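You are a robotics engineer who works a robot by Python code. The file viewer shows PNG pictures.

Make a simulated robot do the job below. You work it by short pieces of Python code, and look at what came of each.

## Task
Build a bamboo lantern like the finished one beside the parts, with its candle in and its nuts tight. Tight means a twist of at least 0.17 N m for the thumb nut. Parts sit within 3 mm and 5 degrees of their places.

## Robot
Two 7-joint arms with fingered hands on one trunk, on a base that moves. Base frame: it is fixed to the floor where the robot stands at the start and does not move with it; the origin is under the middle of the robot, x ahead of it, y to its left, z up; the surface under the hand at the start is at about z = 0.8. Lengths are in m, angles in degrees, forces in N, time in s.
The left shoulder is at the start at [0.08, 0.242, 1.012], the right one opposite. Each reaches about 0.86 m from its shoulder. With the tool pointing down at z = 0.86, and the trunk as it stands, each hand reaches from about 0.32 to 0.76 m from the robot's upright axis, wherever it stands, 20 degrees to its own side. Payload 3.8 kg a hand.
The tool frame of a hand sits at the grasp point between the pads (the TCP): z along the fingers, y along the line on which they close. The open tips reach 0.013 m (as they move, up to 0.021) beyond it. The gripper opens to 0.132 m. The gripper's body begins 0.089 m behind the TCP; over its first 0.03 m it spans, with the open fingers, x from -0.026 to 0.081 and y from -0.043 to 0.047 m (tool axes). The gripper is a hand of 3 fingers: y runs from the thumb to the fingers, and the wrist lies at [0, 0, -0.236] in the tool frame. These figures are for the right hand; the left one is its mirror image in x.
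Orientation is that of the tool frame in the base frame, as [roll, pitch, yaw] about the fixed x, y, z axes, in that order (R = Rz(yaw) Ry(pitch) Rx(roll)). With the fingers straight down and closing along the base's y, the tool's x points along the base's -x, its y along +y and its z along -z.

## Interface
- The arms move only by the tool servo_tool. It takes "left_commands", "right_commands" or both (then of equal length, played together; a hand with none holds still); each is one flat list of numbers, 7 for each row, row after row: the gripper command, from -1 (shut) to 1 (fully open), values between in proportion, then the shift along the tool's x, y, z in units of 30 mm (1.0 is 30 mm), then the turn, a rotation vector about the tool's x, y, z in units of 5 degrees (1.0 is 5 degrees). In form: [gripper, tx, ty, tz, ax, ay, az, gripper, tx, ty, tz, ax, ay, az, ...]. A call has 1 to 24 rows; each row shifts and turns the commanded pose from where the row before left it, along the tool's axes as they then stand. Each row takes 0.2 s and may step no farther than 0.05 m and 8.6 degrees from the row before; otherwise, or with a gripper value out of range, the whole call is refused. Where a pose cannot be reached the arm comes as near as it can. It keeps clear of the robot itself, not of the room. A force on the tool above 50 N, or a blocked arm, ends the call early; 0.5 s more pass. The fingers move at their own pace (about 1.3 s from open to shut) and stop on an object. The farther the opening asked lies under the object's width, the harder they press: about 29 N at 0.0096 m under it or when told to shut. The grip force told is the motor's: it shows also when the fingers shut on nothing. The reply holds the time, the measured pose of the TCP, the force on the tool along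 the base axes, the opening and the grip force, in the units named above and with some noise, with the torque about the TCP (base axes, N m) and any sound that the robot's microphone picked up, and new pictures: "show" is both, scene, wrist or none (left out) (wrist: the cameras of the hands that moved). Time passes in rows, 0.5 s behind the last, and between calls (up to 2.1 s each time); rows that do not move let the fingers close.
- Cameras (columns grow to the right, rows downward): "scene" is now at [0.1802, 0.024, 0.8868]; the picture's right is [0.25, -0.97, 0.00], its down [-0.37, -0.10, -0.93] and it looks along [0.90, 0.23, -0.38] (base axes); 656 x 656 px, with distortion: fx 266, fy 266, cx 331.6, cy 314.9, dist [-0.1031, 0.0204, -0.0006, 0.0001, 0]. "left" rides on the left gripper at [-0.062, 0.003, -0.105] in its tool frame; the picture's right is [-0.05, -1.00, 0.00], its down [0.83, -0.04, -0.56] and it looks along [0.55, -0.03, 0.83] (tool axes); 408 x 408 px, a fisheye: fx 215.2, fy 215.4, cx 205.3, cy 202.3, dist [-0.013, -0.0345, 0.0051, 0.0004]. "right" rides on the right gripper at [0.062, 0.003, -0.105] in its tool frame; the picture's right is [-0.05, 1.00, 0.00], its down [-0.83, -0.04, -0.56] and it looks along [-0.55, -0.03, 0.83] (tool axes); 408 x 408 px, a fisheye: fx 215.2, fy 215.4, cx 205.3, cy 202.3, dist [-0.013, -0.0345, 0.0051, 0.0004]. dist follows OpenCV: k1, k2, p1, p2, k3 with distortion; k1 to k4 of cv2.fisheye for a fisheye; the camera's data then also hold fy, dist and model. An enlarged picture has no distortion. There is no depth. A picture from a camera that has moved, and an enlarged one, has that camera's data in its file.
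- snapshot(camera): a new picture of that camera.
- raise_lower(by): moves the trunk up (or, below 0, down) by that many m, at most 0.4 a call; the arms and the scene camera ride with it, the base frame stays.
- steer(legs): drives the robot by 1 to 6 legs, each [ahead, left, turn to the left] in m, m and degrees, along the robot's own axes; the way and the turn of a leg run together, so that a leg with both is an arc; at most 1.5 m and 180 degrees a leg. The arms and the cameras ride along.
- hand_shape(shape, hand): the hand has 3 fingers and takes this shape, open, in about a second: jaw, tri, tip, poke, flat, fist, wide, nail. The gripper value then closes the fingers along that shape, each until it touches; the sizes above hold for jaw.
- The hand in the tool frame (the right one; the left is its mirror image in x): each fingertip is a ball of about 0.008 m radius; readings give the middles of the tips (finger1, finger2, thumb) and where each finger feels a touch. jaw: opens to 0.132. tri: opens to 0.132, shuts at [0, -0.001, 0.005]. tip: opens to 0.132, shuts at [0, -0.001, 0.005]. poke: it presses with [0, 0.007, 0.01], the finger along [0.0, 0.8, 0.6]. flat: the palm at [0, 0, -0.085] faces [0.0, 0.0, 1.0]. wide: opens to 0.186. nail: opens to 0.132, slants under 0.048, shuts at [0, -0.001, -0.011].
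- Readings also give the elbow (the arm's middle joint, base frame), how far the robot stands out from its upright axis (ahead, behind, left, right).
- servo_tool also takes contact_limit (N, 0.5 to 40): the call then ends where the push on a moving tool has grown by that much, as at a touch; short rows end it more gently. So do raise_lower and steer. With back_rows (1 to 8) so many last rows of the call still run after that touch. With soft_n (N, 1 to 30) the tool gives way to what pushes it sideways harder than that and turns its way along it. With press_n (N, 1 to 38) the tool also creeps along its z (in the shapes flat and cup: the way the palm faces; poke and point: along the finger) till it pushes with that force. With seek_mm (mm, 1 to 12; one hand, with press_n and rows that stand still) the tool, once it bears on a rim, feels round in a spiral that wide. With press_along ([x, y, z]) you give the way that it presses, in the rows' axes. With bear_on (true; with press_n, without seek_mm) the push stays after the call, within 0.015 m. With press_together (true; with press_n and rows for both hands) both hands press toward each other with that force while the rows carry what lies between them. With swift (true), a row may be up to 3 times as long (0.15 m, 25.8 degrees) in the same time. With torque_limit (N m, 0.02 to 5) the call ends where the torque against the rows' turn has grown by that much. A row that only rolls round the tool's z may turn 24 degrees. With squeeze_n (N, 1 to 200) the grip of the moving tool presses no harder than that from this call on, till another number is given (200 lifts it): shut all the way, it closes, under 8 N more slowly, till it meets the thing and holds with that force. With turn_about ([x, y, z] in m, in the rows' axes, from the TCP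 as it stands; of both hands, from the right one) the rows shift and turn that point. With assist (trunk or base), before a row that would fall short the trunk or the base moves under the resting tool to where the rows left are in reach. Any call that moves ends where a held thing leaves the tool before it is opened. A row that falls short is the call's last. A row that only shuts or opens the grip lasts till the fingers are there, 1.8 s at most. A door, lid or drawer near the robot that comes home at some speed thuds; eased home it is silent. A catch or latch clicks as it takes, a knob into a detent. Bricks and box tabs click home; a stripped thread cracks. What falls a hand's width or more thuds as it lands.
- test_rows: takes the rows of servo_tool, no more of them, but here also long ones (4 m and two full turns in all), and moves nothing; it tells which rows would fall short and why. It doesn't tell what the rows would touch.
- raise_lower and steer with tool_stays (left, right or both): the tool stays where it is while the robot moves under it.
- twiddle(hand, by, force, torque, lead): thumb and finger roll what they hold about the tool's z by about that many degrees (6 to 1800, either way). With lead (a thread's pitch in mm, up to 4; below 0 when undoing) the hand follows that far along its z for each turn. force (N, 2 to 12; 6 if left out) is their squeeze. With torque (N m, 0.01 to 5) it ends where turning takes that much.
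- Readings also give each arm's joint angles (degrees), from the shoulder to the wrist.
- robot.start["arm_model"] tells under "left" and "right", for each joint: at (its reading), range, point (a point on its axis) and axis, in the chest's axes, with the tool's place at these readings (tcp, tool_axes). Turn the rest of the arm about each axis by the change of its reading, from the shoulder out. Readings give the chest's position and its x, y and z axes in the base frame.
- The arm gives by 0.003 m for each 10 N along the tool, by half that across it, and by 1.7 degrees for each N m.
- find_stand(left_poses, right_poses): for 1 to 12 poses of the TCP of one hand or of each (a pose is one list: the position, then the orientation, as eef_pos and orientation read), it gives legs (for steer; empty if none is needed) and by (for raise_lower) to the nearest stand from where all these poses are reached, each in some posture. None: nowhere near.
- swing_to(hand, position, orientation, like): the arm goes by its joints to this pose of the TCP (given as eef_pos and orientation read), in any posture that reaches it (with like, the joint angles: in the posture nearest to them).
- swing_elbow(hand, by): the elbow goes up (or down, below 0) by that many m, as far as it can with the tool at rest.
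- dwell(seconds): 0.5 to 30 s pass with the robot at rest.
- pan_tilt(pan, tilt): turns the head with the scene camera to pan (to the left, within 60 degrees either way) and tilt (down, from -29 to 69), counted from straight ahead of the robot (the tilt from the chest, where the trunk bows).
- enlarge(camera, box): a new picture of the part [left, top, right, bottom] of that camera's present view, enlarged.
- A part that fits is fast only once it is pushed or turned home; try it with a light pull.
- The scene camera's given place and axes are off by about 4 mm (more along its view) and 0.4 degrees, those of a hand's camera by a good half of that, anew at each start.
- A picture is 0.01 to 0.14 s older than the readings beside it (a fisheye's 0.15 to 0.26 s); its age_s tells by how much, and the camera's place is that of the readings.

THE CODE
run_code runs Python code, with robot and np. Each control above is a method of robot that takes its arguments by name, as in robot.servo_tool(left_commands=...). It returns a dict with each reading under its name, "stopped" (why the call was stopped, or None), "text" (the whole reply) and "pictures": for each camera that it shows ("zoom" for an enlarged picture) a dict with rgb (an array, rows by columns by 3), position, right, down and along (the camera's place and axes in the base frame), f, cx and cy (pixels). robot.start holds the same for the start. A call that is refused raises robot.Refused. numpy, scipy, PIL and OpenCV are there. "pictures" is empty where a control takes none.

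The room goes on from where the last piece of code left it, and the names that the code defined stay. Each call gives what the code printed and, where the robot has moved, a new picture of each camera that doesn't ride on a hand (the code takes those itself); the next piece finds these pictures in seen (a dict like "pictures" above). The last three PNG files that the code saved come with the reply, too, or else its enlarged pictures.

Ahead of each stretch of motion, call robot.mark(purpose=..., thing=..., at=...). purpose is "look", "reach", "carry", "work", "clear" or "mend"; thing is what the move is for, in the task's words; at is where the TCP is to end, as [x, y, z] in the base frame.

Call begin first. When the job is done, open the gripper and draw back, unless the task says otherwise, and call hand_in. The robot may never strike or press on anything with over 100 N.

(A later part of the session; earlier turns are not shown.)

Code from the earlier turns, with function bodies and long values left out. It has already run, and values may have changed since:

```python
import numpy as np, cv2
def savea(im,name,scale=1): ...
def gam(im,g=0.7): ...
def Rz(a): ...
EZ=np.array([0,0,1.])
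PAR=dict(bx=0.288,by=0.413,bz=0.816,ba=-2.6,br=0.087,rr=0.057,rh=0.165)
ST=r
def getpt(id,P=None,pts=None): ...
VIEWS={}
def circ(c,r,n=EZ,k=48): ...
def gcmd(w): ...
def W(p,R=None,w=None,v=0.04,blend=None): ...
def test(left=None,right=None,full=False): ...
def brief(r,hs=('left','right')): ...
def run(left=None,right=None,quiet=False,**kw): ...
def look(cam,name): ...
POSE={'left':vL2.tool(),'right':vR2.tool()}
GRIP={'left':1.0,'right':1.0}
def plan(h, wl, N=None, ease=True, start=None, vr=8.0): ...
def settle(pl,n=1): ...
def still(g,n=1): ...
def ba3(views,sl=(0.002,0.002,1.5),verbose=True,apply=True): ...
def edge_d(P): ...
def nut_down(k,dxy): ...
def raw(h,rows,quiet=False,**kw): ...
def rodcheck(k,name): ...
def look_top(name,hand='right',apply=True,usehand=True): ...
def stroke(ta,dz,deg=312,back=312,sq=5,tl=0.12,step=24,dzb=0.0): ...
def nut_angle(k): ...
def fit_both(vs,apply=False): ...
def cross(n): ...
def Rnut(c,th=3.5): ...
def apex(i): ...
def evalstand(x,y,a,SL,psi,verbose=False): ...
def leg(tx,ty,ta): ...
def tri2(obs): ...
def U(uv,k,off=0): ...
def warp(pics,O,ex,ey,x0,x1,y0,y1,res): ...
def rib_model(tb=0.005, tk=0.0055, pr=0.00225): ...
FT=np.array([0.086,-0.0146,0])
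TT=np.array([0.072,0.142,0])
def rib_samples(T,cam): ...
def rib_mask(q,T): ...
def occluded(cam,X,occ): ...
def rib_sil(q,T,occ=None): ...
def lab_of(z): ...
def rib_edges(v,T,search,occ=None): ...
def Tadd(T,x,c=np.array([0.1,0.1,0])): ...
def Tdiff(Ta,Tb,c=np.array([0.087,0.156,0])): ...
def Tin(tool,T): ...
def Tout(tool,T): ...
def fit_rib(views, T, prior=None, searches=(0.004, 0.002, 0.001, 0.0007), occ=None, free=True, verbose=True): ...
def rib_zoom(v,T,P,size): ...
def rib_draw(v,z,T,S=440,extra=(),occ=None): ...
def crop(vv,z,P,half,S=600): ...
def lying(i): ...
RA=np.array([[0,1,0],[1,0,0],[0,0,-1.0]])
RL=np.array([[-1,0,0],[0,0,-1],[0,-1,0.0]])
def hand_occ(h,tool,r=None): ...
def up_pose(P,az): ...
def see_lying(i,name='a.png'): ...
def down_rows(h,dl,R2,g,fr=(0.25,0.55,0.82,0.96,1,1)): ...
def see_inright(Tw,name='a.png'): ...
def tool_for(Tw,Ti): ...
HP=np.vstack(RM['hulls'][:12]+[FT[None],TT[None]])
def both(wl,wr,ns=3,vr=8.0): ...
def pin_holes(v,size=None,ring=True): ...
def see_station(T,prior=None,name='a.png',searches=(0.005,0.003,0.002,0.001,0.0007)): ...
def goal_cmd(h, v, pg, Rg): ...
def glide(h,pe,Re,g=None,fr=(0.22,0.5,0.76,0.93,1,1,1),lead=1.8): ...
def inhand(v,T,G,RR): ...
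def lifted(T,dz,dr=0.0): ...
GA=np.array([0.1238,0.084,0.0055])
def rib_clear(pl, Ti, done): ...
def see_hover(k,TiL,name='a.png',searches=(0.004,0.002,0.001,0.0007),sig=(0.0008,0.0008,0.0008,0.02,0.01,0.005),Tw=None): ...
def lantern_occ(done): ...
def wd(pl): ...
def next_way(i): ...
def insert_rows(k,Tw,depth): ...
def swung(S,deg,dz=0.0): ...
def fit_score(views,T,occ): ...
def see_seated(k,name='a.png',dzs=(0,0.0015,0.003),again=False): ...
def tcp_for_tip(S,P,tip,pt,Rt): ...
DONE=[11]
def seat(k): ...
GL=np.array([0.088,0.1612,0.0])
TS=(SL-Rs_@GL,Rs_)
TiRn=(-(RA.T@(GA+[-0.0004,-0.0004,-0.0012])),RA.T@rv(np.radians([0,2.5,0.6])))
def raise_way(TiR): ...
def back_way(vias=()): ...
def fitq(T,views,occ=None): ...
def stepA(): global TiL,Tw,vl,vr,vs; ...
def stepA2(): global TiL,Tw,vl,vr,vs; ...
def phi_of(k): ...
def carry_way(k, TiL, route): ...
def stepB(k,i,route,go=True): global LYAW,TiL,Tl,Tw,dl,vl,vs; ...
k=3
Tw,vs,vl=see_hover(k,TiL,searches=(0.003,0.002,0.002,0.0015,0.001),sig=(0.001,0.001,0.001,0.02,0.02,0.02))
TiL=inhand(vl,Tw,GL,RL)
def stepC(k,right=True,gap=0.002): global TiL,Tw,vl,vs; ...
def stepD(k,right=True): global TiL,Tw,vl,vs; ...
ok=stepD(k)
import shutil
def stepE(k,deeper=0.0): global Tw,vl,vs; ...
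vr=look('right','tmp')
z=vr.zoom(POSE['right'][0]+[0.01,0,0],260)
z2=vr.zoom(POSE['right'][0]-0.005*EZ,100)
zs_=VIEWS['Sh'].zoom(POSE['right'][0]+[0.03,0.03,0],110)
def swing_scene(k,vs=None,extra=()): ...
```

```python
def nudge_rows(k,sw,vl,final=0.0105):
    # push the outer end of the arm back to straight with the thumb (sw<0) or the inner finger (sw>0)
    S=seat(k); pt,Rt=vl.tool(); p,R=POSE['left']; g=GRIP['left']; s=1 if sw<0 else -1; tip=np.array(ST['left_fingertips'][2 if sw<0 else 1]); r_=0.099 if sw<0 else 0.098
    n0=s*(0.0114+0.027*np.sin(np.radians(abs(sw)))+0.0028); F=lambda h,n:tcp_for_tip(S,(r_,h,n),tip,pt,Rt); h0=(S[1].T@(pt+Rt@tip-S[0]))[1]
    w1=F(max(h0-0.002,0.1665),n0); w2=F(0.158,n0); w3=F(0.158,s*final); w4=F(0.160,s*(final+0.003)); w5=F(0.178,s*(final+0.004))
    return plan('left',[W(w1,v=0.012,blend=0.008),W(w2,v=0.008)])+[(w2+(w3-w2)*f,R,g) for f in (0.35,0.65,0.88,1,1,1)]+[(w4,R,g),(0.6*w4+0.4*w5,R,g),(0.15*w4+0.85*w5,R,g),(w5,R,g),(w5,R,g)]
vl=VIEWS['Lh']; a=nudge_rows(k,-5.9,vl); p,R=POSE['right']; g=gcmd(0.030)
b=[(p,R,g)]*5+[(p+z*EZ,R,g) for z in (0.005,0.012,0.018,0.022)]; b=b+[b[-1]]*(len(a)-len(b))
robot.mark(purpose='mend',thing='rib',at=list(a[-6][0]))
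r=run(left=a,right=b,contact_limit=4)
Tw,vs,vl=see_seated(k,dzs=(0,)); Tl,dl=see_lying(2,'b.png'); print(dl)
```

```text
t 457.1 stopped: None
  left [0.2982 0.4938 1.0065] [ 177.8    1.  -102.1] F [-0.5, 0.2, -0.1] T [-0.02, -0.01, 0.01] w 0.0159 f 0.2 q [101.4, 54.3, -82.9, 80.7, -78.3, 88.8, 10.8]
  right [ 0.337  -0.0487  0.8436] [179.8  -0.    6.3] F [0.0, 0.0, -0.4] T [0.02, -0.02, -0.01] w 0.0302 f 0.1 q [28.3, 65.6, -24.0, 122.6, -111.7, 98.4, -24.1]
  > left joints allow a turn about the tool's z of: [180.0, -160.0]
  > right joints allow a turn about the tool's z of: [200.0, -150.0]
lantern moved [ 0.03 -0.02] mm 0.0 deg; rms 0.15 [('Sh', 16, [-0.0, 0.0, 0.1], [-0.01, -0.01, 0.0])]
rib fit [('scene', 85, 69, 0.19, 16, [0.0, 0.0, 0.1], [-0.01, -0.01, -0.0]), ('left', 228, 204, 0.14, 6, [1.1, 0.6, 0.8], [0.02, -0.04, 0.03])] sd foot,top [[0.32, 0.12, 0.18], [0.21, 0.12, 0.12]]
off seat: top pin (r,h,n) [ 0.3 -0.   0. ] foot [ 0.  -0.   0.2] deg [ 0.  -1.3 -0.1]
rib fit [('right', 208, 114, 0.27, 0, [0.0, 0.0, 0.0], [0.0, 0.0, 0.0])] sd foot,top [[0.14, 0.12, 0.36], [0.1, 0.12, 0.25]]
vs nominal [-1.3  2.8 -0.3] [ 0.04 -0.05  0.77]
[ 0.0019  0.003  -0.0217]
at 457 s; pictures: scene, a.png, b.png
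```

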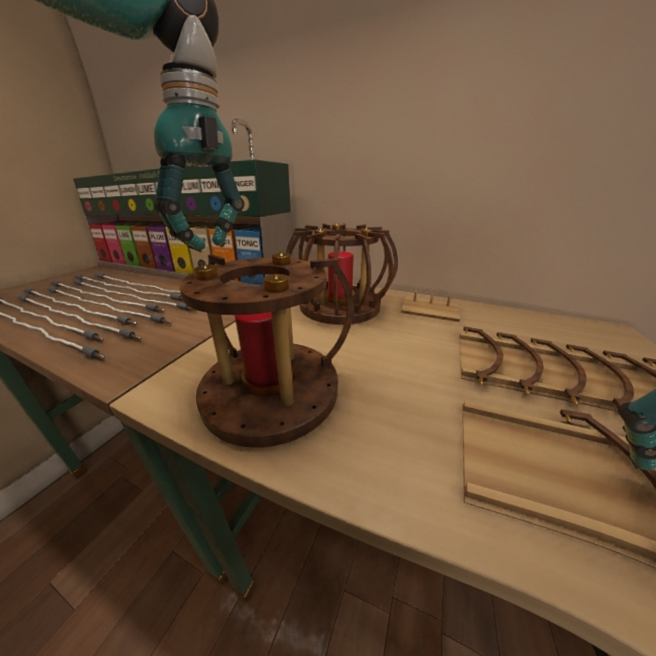

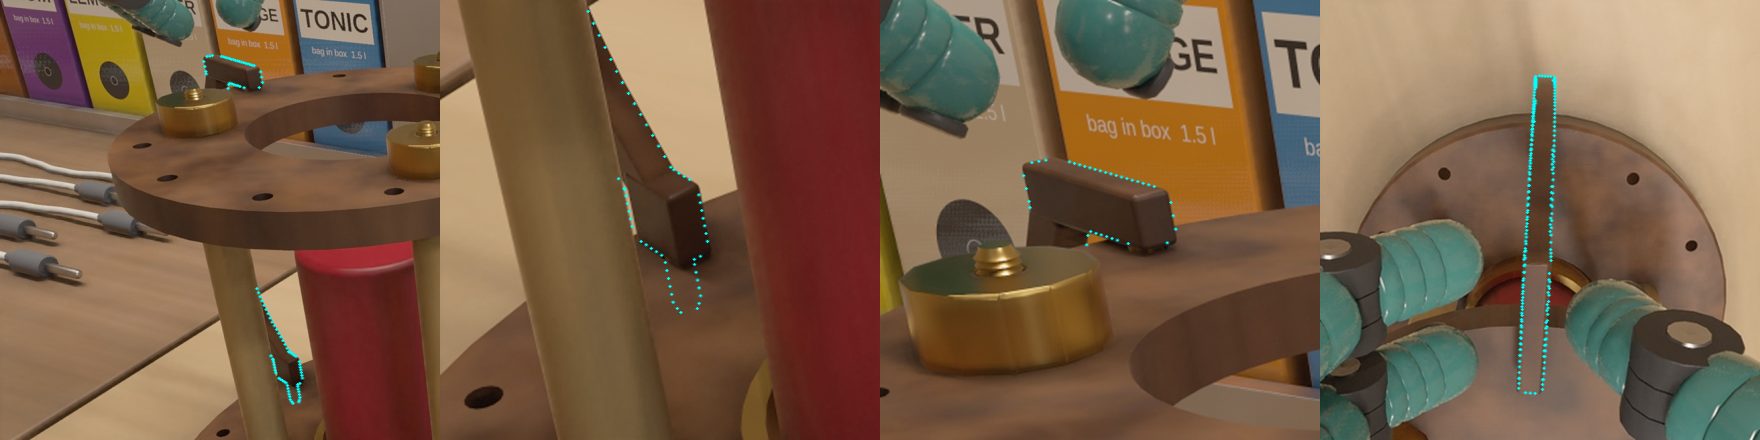

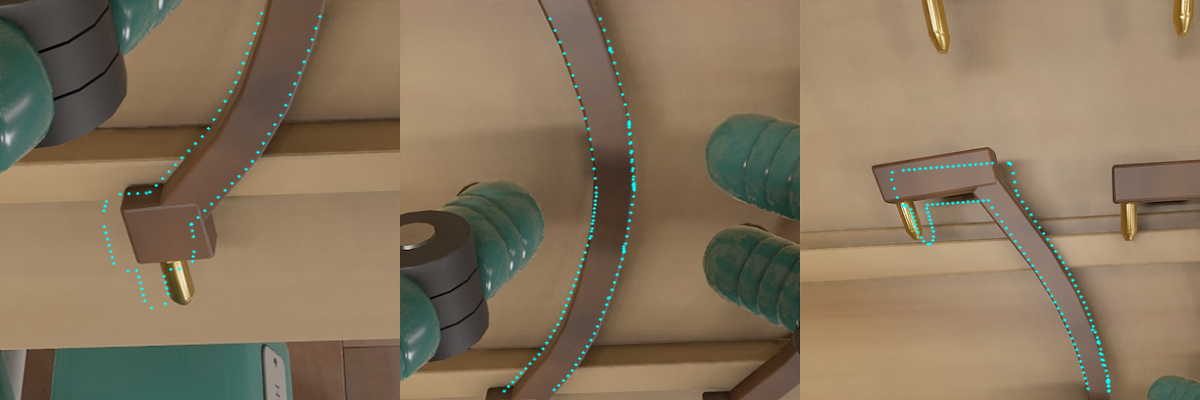

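```python
import inspect, types
g=globals()
fn=[k for k,v in g.items() if isinstance(v,types.FunctionType) and v.__module__ in (None,'__main__') or (isinstance(v,types.FunctionType) and v.__globals__ is g)]
print(fn)
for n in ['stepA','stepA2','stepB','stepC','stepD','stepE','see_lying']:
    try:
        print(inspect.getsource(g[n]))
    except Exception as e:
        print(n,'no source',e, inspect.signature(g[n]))
```

```text
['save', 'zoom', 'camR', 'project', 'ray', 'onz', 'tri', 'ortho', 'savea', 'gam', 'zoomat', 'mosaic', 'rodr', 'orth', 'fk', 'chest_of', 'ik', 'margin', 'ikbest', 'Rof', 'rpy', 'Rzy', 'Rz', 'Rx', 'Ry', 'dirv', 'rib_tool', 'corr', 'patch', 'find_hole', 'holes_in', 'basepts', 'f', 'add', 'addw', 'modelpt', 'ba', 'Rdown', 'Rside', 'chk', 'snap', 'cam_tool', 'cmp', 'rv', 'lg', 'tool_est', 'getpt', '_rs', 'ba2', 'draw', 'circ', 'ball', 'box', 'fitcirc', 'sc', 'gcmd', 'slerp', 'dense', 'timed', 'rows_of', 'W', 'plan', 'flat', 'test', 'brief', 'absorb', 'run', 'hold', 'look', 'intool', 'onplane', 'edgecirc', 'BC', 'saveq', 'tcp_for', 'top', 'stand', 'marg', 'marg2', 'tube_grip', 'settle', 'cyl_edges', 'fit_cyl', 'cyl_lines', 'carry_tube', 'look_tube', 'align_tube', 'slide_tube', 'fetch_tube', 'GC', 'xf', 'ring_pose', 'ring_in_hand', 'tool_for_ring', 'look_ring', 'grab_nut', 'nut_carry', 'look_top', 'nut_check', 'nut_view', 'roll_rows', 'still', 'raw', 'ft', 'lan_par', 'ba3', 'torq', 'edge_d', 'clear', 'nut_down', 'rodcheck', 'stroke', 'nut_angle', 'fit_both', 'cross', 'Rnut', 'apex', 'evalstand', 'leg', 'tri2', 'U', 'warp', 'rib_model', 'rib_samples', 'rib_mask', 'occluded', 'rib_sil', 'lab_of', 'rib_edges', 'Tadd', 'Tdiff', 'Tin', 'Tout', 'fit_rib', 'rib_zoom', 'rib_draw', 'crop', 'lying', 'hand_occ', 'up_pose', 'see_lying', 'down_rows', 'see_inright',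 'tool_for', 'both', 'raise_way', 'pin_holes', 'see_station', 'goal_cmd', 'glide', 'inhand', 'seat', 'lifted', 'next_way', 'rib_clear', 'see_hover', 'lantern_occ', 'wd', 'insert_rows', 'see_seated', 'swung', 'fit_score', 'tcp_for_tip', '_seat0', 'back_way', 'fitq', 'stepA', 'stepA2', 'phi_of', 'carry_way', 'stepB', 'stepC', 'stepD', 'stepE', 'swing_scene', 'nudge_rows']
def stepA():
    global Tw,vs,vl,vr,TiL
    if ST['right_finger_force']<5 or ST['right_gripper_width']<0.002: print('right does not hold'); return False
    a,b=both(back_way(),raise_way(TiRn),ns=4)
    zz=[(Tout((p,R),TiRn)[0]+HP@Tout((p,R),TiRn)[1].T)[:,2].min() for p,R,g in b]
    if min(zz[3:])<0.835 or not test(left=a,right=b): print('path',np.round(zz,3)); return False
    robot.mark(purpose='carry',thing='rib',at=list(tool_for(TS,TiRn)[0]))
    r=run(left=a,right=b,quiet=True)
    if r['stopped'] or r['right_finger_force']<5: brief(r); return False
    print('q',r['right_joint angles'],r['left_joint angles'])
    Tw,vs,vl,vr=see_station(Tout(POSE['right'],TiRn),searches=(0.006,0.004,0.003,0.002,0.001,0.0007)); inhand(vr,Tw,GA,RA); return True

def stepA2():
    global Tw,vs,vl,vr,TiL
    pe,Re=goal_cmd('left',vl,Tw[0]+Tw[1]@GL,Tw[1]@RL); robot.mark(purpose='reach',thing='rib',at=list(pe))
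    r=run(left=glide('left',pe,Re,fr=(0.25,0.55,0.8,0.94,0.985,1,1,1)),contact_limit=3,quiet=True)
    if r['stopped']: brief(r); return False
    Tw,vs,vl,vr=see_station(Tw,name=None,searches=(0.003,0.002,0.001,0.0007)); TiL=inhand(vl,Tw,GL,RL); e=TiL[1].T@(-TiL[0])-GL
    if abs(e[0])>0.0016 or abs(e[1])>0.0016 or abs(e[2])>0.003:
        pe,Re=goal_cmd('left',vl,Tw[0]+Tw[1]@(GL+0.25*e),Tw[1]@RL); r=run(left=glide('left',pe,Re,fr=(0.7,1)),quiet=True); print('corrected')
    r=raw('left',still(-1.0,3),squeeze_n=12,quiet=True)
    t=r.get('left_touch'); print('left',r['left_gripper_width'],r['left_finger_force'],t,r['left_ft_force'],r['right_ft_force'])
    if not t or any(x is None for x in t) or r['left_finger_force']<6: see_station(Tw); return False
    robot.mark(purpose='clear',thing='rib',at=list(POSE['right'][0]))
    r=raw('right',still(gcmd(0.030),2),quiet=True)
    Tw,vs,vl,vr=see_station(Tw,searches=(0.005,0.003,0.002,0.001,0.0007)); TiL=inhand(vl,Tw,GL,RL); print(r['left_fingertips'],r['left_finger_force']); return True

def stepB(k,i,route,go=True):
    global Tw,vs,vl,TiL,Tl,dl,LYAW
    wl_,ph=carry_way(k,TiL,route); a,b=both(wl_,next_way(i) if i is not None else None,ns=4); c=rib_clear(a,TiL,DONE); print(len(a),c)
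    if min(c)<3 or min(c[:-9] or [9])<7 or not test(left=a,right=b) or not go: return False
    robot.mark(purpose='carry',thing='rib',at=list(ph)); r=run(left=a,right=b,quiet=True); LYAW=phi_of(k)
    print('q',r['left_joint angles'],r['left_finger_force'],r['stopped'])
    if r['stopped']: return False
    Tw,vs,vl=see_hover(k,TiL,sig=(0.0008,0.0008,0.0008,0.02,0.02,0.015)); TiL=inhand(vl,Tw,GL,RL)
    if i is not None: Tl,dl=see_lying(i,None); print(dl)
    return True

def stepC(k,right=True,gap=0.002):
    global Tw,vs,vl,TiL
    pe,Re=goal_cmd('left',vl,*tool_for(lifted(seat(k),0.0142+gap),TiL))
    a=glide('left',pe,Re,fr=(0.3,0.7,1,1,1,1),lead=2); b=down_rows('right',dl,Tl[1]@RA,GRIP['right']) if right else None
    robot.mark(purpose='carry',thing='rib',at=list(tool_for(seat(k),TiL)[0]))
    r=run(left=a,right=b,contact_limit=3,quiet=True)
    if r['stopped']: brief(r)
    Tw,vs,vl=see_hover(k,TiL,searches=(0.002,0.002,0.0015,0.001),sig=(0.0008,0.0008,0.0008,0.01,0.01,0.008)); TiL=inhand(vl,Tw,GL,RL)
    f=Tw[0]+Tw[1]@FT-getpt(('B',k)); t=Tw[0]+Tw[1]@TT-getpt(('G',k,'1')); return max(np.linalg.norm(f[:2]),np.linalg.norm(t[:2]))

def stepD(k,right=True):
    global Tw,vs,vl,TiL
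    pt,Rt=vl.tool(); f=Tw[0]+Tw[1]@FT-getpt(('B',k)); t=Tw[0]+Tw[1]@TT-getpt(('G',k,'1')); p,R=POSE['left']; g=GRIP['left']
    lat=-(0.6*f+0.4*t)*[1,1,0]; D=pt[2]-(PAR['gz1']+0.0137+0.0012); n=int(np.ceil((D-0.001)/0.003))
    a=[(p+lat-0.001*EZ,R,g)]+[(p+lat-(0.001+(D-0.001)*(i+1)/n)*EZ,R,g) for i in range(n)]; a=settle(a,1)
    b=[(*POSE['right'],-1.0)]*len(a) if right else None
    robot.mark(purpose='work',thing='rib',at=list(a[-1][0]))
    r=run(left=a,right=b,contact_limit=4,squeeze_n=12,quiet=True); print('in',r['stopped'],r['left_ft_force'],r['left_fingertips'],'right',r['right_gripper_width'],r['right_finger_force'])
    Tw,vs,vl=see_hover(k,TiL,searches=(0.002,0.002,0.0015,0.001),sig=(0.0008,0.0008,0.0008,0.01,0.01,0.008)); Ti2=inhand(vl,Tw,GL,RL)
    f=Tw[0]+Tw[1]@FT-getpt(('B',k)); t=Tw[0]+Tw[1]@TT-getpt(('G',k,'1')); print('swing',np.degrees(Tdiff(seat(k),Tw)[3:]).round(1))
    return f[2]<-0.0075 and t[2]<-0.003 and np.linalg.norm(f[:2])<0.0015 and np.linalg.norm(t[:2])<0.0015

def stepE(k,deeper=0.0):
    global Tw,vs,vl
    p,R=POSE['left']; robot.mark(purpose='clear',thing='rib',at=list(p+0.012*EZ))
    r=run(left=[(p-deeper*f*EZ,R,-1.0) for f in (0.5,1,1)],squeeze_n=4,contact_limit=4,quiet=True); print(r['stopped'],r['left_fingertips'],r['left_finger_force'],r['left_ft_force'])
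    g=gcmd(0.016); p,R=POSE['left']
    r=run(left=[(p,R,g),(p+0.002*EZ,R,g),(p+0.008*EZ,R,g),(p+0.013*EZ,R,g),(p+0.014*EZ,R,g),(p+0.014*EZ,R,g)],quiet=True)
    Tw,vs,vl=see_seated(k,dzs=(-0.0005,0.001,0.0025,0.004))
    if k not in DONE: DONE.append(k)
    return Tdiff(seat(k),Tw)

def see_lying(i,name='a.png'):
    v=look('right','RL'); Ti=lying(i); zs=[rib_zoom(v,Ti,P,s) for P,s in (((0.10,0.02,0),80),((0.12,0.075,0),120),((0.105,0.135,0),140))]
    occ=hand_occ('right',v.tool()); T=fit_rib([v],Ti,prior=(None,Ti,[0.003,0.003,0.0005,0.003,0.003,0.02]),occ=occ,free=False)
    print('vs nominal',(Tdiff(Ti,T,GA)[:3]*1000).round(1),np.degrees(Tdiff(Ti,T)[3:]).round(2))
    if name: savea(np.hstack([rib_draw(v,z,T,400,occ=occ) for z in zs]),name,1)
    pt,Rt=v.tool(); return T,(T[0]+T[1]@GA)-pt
at 457 s; pictures: none, as the robot has not moved
```

```python
np.set_printoptions(precision=4,suppress=True,linewidth=160)
for n in ['FT','TT','GA','RA','GL','RL','TS','TiRn','PAR','DONE','LYAW','POSE','GRIP']:
    print(n,g[n])
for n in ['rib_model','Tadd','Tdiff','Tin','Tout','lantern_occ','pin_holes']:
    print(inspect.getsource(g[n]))
```

```text
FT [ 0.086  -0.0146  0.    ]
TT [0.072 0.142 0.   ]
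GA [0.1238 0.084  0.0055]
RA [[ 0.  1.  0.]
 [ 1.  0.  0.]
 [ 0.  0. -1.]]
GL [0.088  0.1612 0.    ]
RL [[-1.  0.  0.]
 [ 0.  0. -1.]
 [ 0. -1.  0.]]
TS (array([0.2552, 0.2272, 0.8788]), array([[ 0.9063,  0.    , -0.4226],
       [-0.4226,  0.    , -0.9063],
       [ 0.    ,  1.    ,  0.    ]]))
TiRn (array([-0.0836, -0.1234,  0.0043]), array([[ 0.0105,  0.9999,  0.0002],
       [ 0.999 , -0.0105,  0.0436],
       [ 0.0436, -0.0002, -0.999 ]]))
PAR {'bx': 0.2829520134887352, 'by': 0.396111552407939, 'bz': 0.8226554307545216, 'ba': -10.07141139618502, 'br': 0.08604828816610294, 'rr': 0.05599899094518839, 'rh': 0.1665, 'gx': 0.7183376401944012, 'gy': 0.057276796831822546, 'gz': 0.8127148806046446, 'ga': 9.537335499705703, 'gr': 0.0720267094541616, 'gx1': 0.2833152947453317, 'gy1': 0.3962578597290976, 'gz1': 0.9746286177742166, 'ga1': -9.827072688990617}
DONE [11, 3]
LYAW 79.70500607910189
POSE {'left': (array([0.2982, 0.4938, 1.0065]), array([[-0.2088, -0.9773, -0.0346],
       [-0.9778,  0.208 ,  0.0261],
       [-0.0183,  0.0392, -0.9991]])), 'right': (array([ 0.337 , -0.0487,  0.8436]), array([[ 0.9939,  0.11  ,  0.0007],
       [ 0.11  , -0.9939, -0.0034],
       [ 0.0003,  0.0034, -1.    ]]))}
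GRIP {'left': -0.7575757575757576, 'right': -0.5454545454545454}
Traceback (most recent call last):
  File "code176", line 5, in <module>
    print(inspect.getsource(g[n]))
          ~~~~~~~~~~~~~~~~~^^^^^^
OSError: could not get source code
at 457 s; pictures: none, as the robot has not moved
```

```python
def see_lying2(i,name='a.png',wide=False):
    v=look('right','RL'); Ti=lying(i); zs=[rib_zoom(v,Ti,P,s) for P,s in (((0.10,0.02,0),90),((0.12,0.075,0),130),((0.105,0.135,0),150))]
    occ=hand_occ('right',v.tool()); best=[]
    for a in (np.arange(-2,7.1,1.0) if wide else (-1.5,0,1.5)):
        for dh in (np.arange(-0.002,0.0061,0.002) if wide else (0,)):
            for dr in (np.arange(-0.004,0.0041,0.001) if wide else (-0.0015,0,0.0015)):
                R=Ti[1]@Rz(a); T=(Ti[0]+Ti[1]@(GA+[dr,dh,0])-R@GA,R); best.append((fit_score([v],T,occ),a,dh,dr,T))
    best.sort(key=lambda x:-x[0]); print([(round(b[0]),b[1],round(b[2]*1e3),round(b[3]*1e3,1)) for b in best[:5]])
    T0=best[0][4]
    T=fit_rib([v],T0,prior=(None,T0,[0.003,0.003,0.0005,0.003,0.003,0.03]),occ=occ,free=False,searches=(0.002,0.0015,0.001,0.0007))
    print('vs nominal',(Tdiff(Ti,T,GA)[:3]*1000).round(1),np.degrees(Tdiff(Ti,T)[3:]).round(2),'score',fit_score([v],T,occ))
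    if name: savea(np.hstack([rib_draw(v,z,T,500,occ=occ) for z in zs]),name,1)
    pt,Rt=v.tool(); return T,(T[0]+T[1]@GA)-pt
import time; t0=time.time()
Tl,dl=see_lying2(2,wide=True); print(dl,time.time()-t0)
```

```text
[(174, np.float64(3.0), 6, np.float64(-2.0)), (173, np.float64(4.0), 6, np.float64(-2.0)), (156, np.float64(3.0), 6, np.float64(-1.0)), (147, np.float64(3.0), 4, np.float64(-2.0)), (142, np.float64(2.0), 6, np.float64(-1.0))]
rib fit [('right', 290, 188, 0.22, 0, [0.0, 0.0, 0.0], [0.0, 0.0, 0.0])] sd foot,top [[0.09, 0.07, 0.19], [0.09, 0.07, 0.21]]
vs nominal [-1.7  7.1 -0.4] [-0.12 -0.07  4.11] score 222.60777449467912
[ 0.0061  0.0038 -0.0218] 27.606879711151123
at 457 s; pictures: a.png
```

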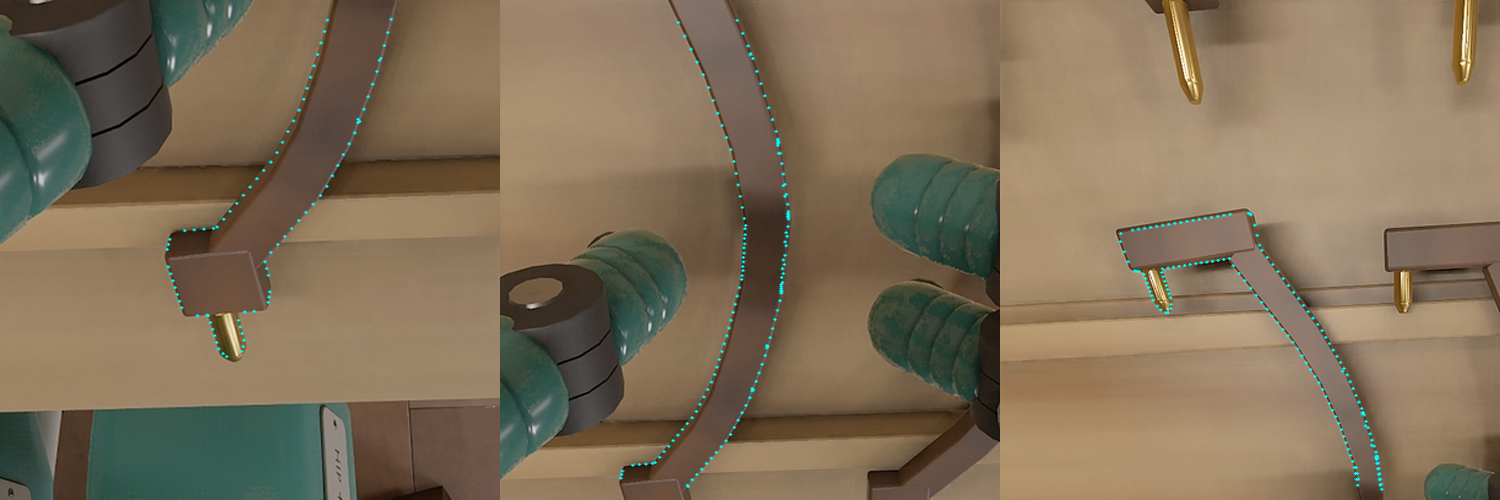

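```python
v=VIEWS['RL']
pe,Re=goal_cmd('right',v,Tl[0]+Tl[1]@GA,Tl[1]@RA)
robot.mark(purpose='reach',thing='rib',at=list(pe))
b=down_rows('right',dl,Tl[1]@RA,GRIP['right'])
r=run(right=b,contact_limit=3,quiet=True); brief(r,('right',))
v=look('right','RL'); zs=[rib_zoom(v,Tl,P,s) for P,s in (((0.10,0.02,0),100),((0.12,0.075,0),140),((0.105,0.135,0),160))]
occ=hand_occ('right',v.tool()); T=fit_rib([v],Tl,prior=(None,Tl,[0.002,0.002,0.0005,0.003,0.003,0.01]),occ=occ,free=False,searches=(0.002,0.001,0.0007))
inhand(v,T,GA,RA)
savea(np.hstack([rib_draw(v,z,T,450,occ=occ) for z in zs]),'a.png',1)
```

```text
t 458.7 stopped: None
  right [ 0.3433 -0.0452  0.8218] [-179.8    0.2   10.3] F [0.1, -0.1, -0.1] T [0.0, -0.02, -0.04] w 0.0302 f 0.1 q [28.2, 64.3, -26.6, 119.6, -113.9, 95.6, -29.7]
  > right joints allow a turn about the tool's z of: [210.0, -150.0]
rib fit [('right', 279, 166, 0.24, 0, [0.0, 0.0, 0.0], [0.0, 0.0, 0.0])] sd foot,top [[0.13, 0.07, 0.18], [0.09, 0.07, 0.2]]
right TCP in rib (r,h,n) - nominal [0.6 0.3 0.2] rib rot [ 0.4  -0.32 -0.56]
at 459 s; pictures: scene, a.png
```

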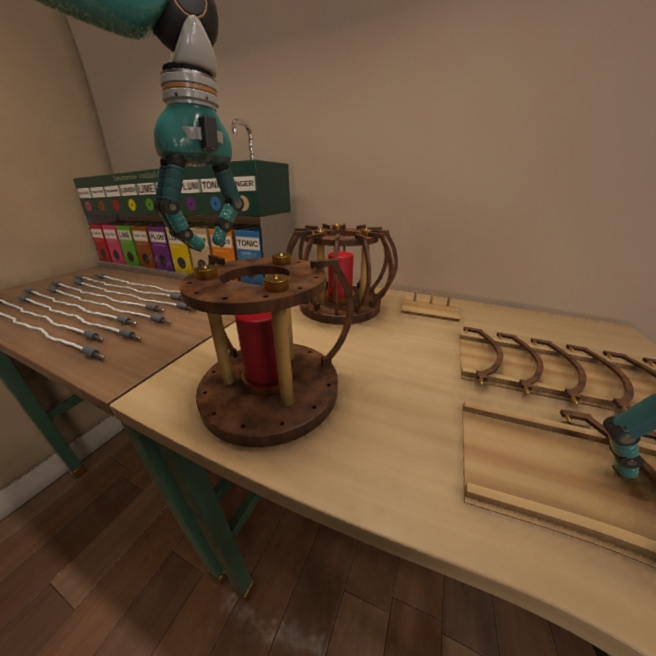

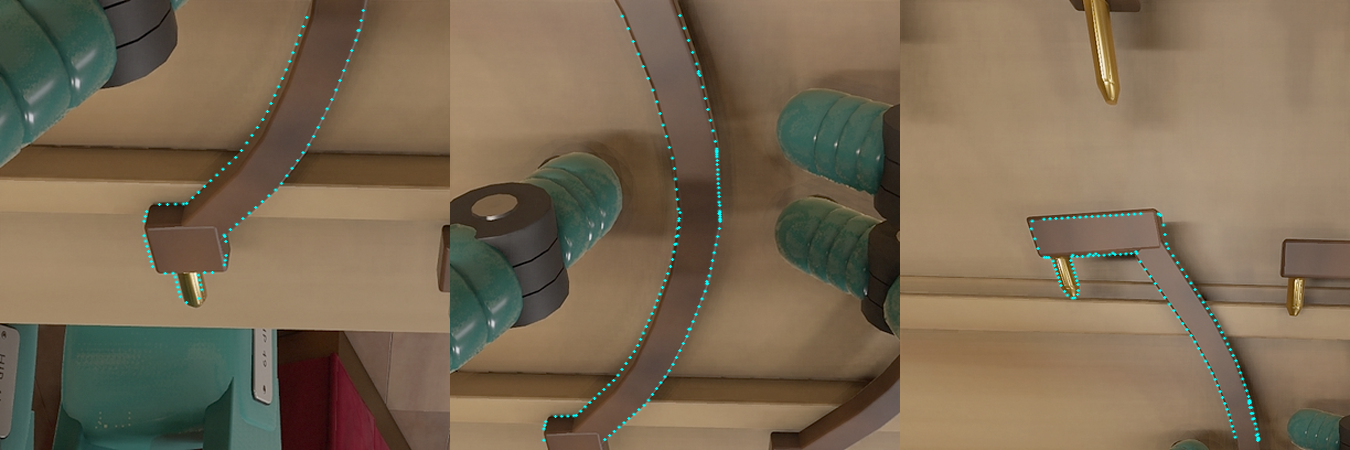

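```python
WR=0.004; WL=0.003
def stepA(close=True):
    global Tw,vs,vl,vr,TiL
    g0=GRIP['right']; GRIP['right']=gcmd(WR)
    a,b=both(back_way(),raise_way(TiRn),ns=4)
    zz=[(Tout((p,R),TiRn)[0]+HP@Tout((p,R),TiRn)[1].T)[:,2].min() for p,R,g in b]
    if min(zz[3:])<0.835 or not test(left=a,right=b): GRIP['right']=g0; print('path',np.round(zz,3)); return False
    if close:
        robot.mark(purpose='reach',thing='rib',at=list(POSE['right'][0]))
        r=raw('right',still(gcmd(WR),2),squeeze_n=14,quiet=True); t=r.get('right_touch'); print('right',r['right_gripper_width'],r['right_finger_force'],t)
        if r['right_finger_force']<3.5 or r['right_gripper_width']<0.003 or sum(x is not None for x in t)<3: print('right does not hold'); return False
    robot.mark(purpose='carry',thing='rib',at=list(tool_for(TS,TiRn)[0]))
    r=run(left=a,right=b,quiet=True)
    if r['stopped'] or r['right_finger_force']<3: brief(r); return False
    print('q',r['right_joint angles'],r['left_joint angles'],r['right_gripper_width'],r['right_finger_force'])
    Tw,vs,vl,vr=see_station(Tout(POSE['right'],TiRn),searches=(0.006,0.004,0.003,0.002,0.001,0.0007)); inhand(vr,Tw,GA,RA); return True
print(stepA())
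```

```text
rows 21 | every row is in reach
right 0.0071 9.9 [[0.0104, 0.0036, 0.0042], [-0.01, 0.0035, 0.005], [-0.0008, -0.0043, 0.003]]
q [6.9, 43.3, -21.1, 125.0, -150.8, 10.8, -79.8] [112.5, 19.8, -72.0, 71.3, -78.2, 95.2, -62.7] 0.006 7.0
rib fit [('scene', 202, 188, 0.15, 14, [0.1, -0.1, -0.1], [0.01, -0.01, 0.01]), ('left', 170, 153, 0.07, 5, [0.3, -0.1, 1.3], [0.01, -0.01, 0.01]), ('right', 270, 174, 0.21, 3, [0.1, 1.9, 1.5], [-0.02, -0.07, -0.03])] sd foot,top [[0.16, 0.12, 0.13], [0.18, 0.12, 0.15]]
right TCP in rib (r,h,n) - nominal [-0.8 -1.3 -0.4] rib rot [-0.66  0.88 -1.13]
True
at 465 s; pictures: scene, a.png
```

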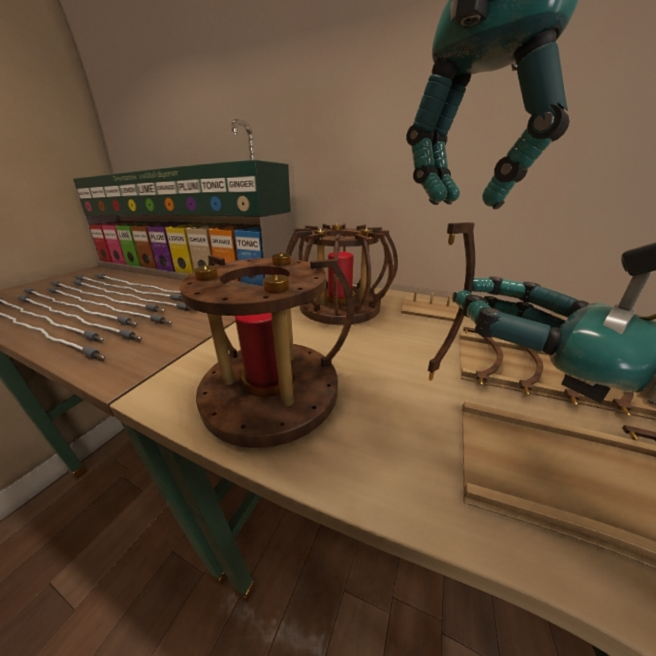

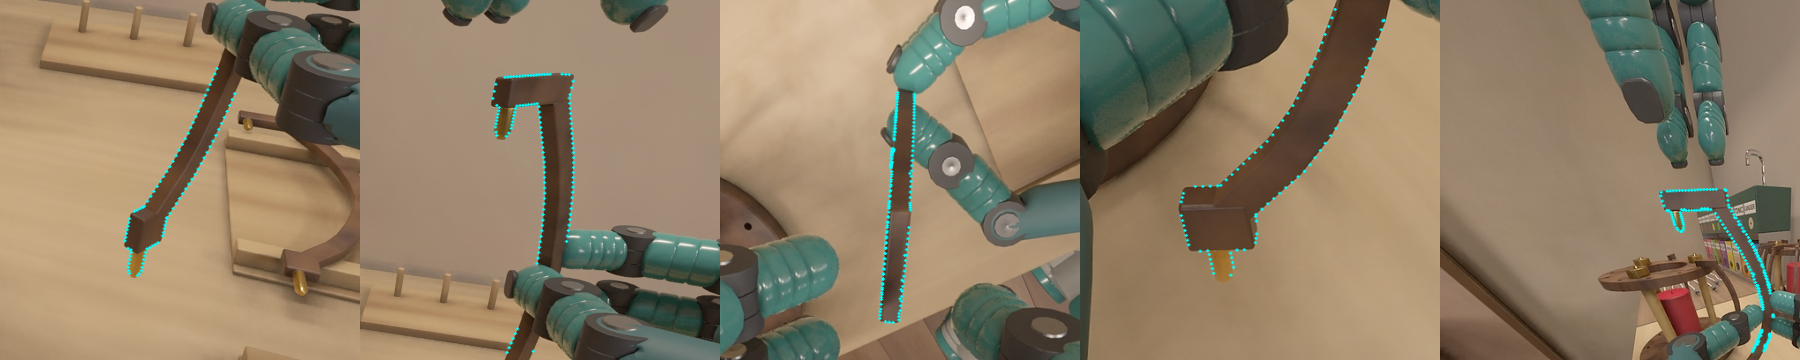

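```python
def stepA2():
    global Tw,vs,vl,vr,TiL
    pe,Re=goal_cmd('left',vl,Tw[0]+Tw[1]@GL,Tw[1]@RL); robot.mark(purpose='reach',thing='rib',at=list(pe))
    r=run(left=glide('left',pe,Re,fr=(0.25,0.55,0.8,0.94,0.985,1,1,1)),contact_limit=3,quiet=True)
    if r['stopped']: brief(r); return False
    Tw,vs,vl,vr=see_station(Tw,name=None,searches=(0.003,0.002,0.001,0.0007)); TiL=inhand(vl,Tw,GL,RL); e=TiL[1].T@(-TiL[0])-GL
    if abs(e[0])>0.0016 or abs(e[1])>0.0016 or abs(e[2])>0.003:
        pe,Re=goal_cmd('left',vl,Tw[0]+Tw[1]@(GL+0.25*e),Tw[1]@RL); r=run(left=glide('left',pe,Re,fr=(0.7,1)),quiet=True); print('corrected')
    r=raw('left',still(gcmd(WL),2),squeeze_n=14,quiet=True)
    t=r.get('left_touch'); print('left',r['left_gripper_width'],r['left_finger_force'],t,r['left_ft_force'],r['right_ft_force'])
    if not t or any(x is None for x in t) or r['left_finger_force']<4: see_station(Tw); return False
    robot.mark(purpose='clear',thing='rib',at=list(POSE['right'][0]))
    r=raw('right',still(gcmd(0.030),2),quiet=True)
    Tw,vs,vl,vr=see_station(Tw,searches=(0.005,0.003,0.002,0.001,0.0007)); TiL=inhand(vl,Tw,GL,RL); print(r['left_fingertips'],r['left_gripper_width'],r['left_finger_force']); return True
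print(stepA2())
```

```text
rib fit [('scene', 201, 177, 0.12, 14, [-0.1, -0.2, -0.1], [0.03, -0.02, -0.0]), ('left', 107, 101, 0.15, 5, [0.1, 0.7, 0.6], [-0.02, 0.01, 0.03]), ('right', 241, 159, 0.19, 3, [-0.1, 2.3, 1.9], [-0.05, -0.09, -0.03])] sd foot,top [[0.15, 0.12, 0.13], [0.19, 0.11, 0.15]]
left TCP in rib (r,h,n) - nominal [ 1.4  1.2 -2.8] rib rot [ 1.42  1.07 -0.18]
left 0.0046 6.8 [[-0.012, 0.0026, 0.0044], [0.0117, 0.0027, 0.0054], [-0.0002, -0.0033, 0.0031]] [0.6, -0.4, 0.7] [-1.1, 0.1, -1.0]
rib fit [('scene', 112, 85, 0.13, 14, [0.0, -0.0, -0.0], [0.0, -0.01, -0.0]), ('left', 148, 119, 0.12, 6, [0.1, 0.3, 0.5], [0.05, -0.01, 0.01]), ('right', 290, 181, 0.2, 2, [0.2, 1.8, 1.7], [0.01, -0.04, -0.01])] sd foot,top [[0.19, 0.13, 0.33], [0.19, 0.12, 0.16]]
left TCP in rib (r,h,n) - nominal [ 0.8  1.5 -0.6] rib rot [-1.67  0.56 -0.83]
[[-0.0118, 0.0095, 0.0048], [0.012, 0.0088, 0.0047], [-0.0002, -0.0112, 0.0041]] 0.0045 6.2
True
at 471 s; pictures: scene, a.png
```

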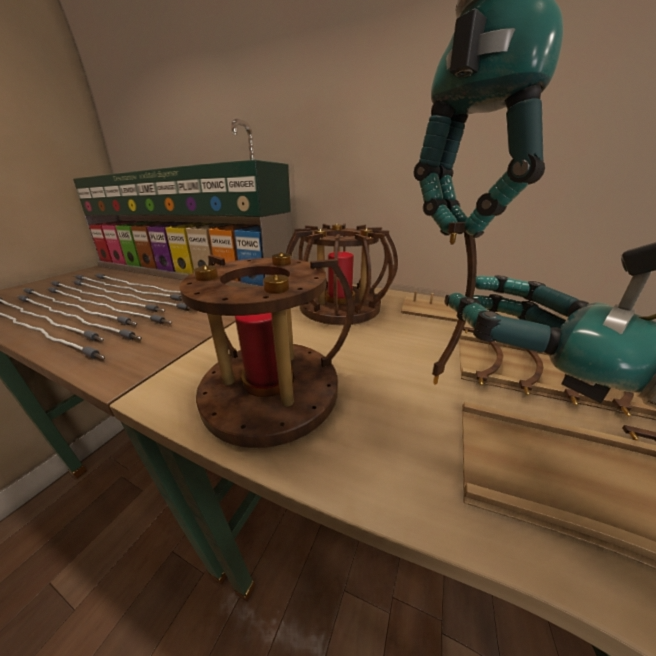

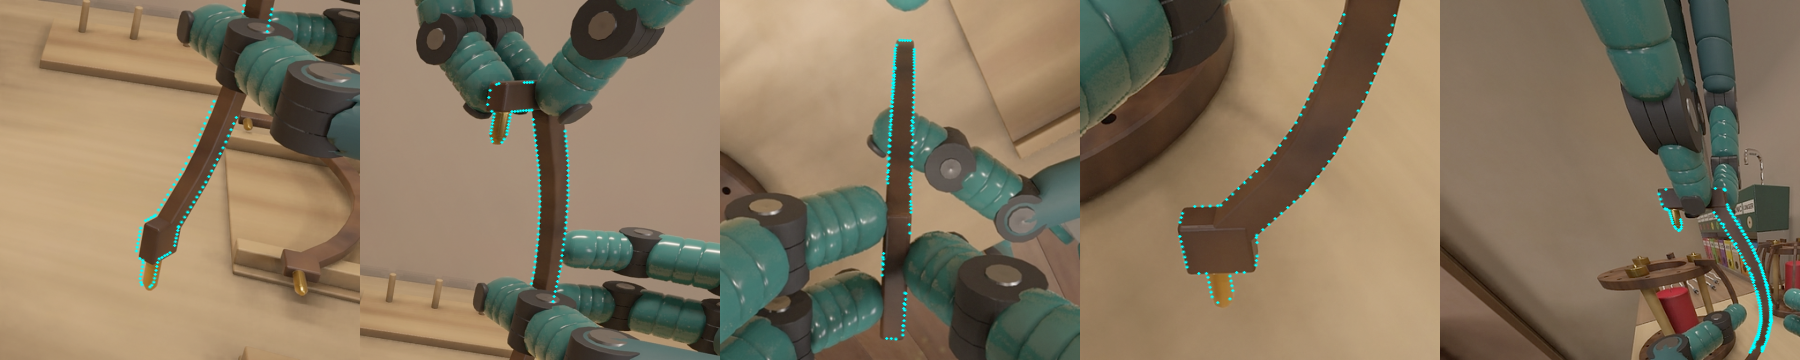

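```python
see_lying_old=see_lying
def see_lying(i,name=None): return see_lying2(i,name)
print(stepB(2,3,[(-48,0.165,0.025),(-15,0.135,0.015),(20,0.113,0.008),(44,0.106,0.003)]))
```

```text
bow 0.07
22 [65, 65, 64, 61, 57, 43, 27, 16, 21, 35, 28, 22, 18, 14, 10, 7, 6, 6, 6, 6, 6, 6]
rows 22 | every row is in reach
q [101.5, 45.3, -80.6, 70.5, -80.6, 89.9, -18.8] 3.5 None
lantern moved [-0.  0.] mm 0.01 deg; rms 0.17 [('Sh', 16, [0.0, -0.0, 0.0], [-0.01, -0.01, -0.0])]
rib fit [('scene', 60, 29, 0.32, 16, [0.0, -0.0, 0.0], [-0.01, -0.01, 0.01]), ('left', 215, 180, 0.18, 7, [0.3, 0.2, 1.5], [0.01, -0.01, -0.03])] sd foot,top [[0.48, 0.17, 0.14], [0.31, 0.19, 0.09]]
foot-hole (r,h,n) [5.5 6.2 7.4]  top-hole [ 2.7 10.5  2.3]
left TCP in rib (r,h,n) - nominal [ 1.1  1.8 -0.6] rib rot [-3.5   1.12  0.27]
[(207, 0, 0, 1.5), (138, -1.5, 0, 1.5), (128, 1.5, 0, 1.5), (106, -1.5, 0, 0.0), (105, 0, 0, 0.0)]
rib fit [('right', 294, 153, 0.28, 0, [0.0, 0.0, 0.0], [0.0, 0.0, 0.0])] sd foot,top [[0.08, 0.07, 0.2], [0.09, 0.06, 0.23]]
vs nominal [ 1.4 -0.2 -0.3] [ 0.16 -0.   -0.06] score 211.38742328566073
[-0.0017 -0.002  -0.0224]
True
at 476 s; pictures: scene, a.png
```

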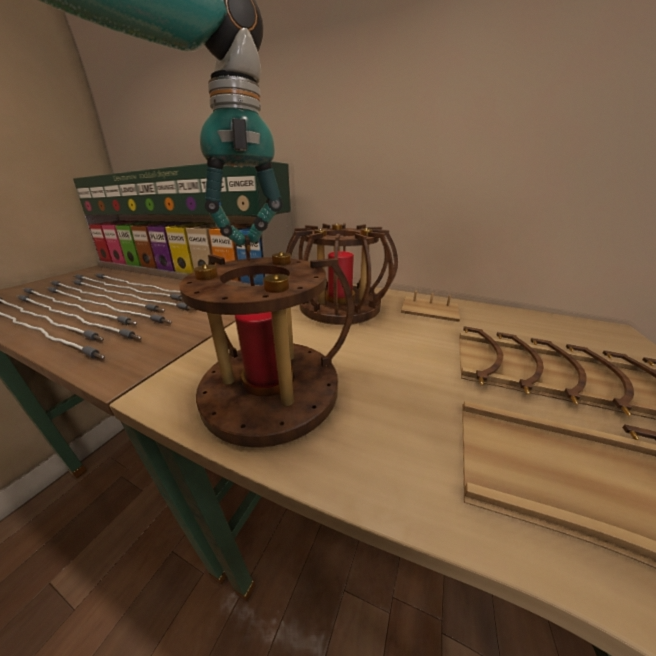

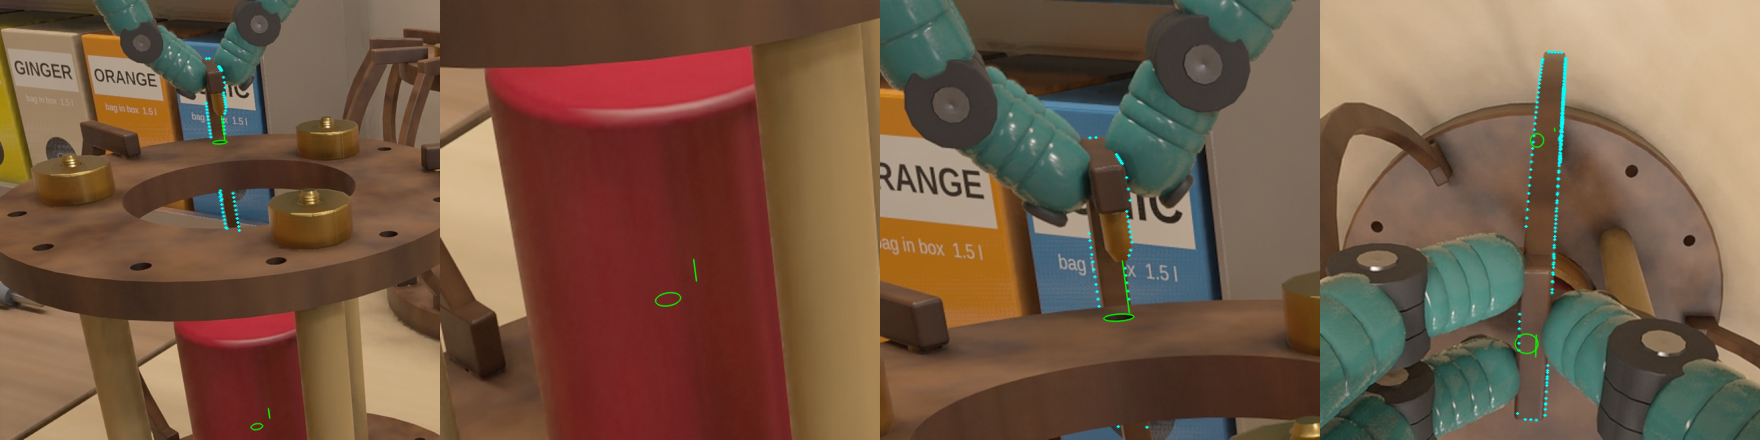

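```python
print(ST['left_gripper_width'],ST['left_finger_force'],ST['left_fingertips'],ST['left_touch'])
def refit_hover(k,T,vs,vl,name='a.png',das=(-2,-1,0,1,2),dns=(-0.001,-0.0005,0,0.0005,0.001),drs=(-1,0,1)):
    occ=np.vstack([hand_occ('left',vl.tool()),lantern_occ(DONE)]); c=[]
    for a in das:
        for dn in dns:
            for dr in drs:
                T2=Tadd(T,np.r_[0,0,dn,np.radians(dr),np.radians(a),0],c=GL); c.append((fit_score([vs,vl],T2,occ),a,dn,dr,T2))
    c.sort(key=lambda x:-x[0]); print([(round(x[0]),)+x[1:4] for x in c[:5]])
    T=fit_rib([vs,vl],c[0][4],prior=(None,c[0][4],[0.001,0.001,0.001,0.02,0.03,0.015]),occ=occ,searches=(0.001,0.0007,0.0006)); S=seat(k)
    B=getpt(('B',k)); G=getpt(('G',k,'1')); f=T[0]+T[1]@FT; t=T[0]+T[1]@TT
    print('foot-hole (r,h,n)',(S[1].T@(f-B)*1000).round(1),' top-hole',(S[1].T@(t-G)*1000).round(1),'score',round(fit_score([vs,vl],T,occ)))
    ex=[circ(B,0.00285),circ(G,0.00285),np.array([f,f-(f-B)@EZ*EZ]),np.array([t,t-(t-G)@EZ*EZ])]
    if name: savea(np.hstack([rib_draw(vv,z,T,520,extra=ex,occ=occ) for vv in (vs,vl) for z in vv.zs if z.get('rib')][::1]),name,1)
    return T
t0=time.time(); T2=refit_hover(2,Tw,vs,vl); inhand(vl,T2,GL,RL); print(time.time()-t0)
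```

```text
0.0039 3.5 [[-0.0118, 0.0095, 0.0048], [0.012, 0.0088, 0.0047], [-0.0002, -0.0112, 0.0041]] [[-0.0124, 0.0014, 0.005], [0.0109, 0.0015, 0.0043], [0.0003, -0.004, 0.0041]]
[(158, 0, 0, 0), (137, -1, -0.0005, 0), (125, 1, 0, 0), (117, 0, -0.0005, 0), (113, 1, 0.0005, 0)]
rib fit [('scene', 55, 27, 0.3, 16, [0.0, -0.0, 0.0], [-0.01, -0.01, 0.01]), ('left', 214, 179, 0.17, 7, [0.3, 0.3, 1.6], [0.01, -0.01, -0.03])] sd foot,top [[0.47, 0.2, 0.14], [0.29, 0.22, 0.09]]
foot-hole (r,h,n) [5.7 6.2 7.4]  top-hole [ 2.6 10.5  2.3] score 158
left TCP in rib (r,h,n) - nominal [ 1.3  1.8 -0.6] rib rot [-3.52  1.15  0.41]
8.851125717163086
at 476 s; pictures: none, as the robot has not moved
```

```python
occ=np.vstack([hand_occ('left',vl.tool()),lantern_occ(DONE)])
zz=[(vv,z) for vv in (vs,vl) for z in vv.zs if z.get('rib')]; print(len(zz))
savea(np.hstack([rib_draw(zz[i][0],zz[i][1],T2,620,occ=occ) for i in (0,2,3)]),'a.png',1)
```

```text
4
at 476 s; pictures: a.png
```

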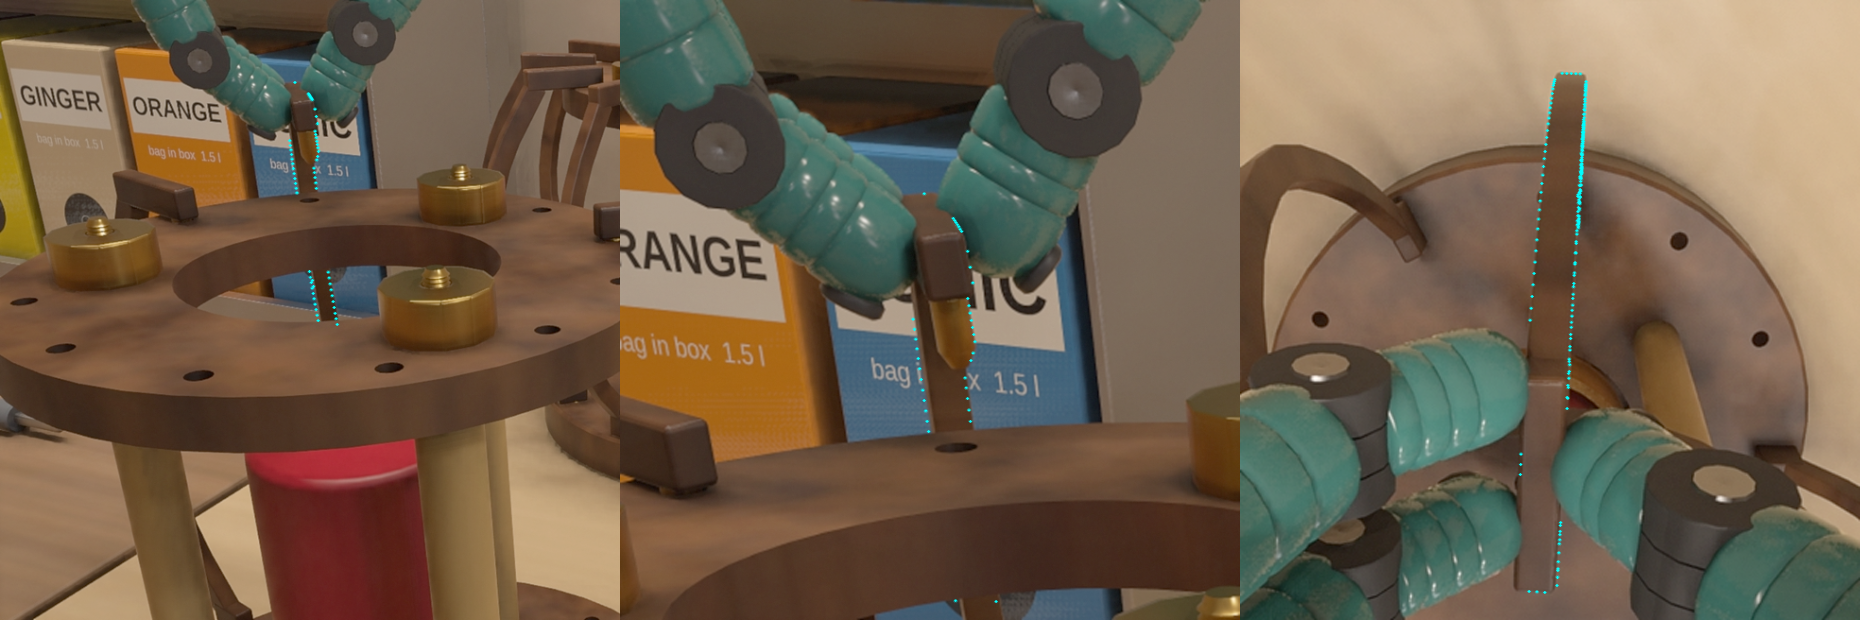

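```python
TiL=Tin(vl.tool(),T2); print(stepC(2,right=True)); print(ST['left_gripper_width'],ST['left_finger_force'],ST['left_fingertips'])
```

```text
lantern moved [-0.11  0.01] mm -0.0 deg; rms 0.17 [('Sh', 16, [0.0, -0.0, 0.1], [-0.01, -0.01, -0.0])]
rib fit [('scene', 52, 41, 0.15, 16, [-0.0, 0.0, 0.1], [-0.01, -0.01, -0.01]), ('left', 216, 121, 0.2, 7, [0.8, 1.0, 1.5], [-0.01, -0.04, 0.04])] sd foot,top [[0.49, 0.19, 0.13], [0.32, 0.2, 0.1]]
foot-hole (r,h,n) [-1.8  3.7 -2.4]  top-hole [-0.5  8.5 -1.2]
left TCP in rib (r,h,n) - nominal [ 1.3  1.8 -0.7] rib rot [-3.14  1.69 -0.12]
0.002982541529645418
0.0039 3.2 [[-0.0118, 0.0095, 0.0048], [0.012, 0.0088, 0.0047], [-0.0002, -0.012, 0.0047]]
at 477 s; pictures: scene, a.png
```

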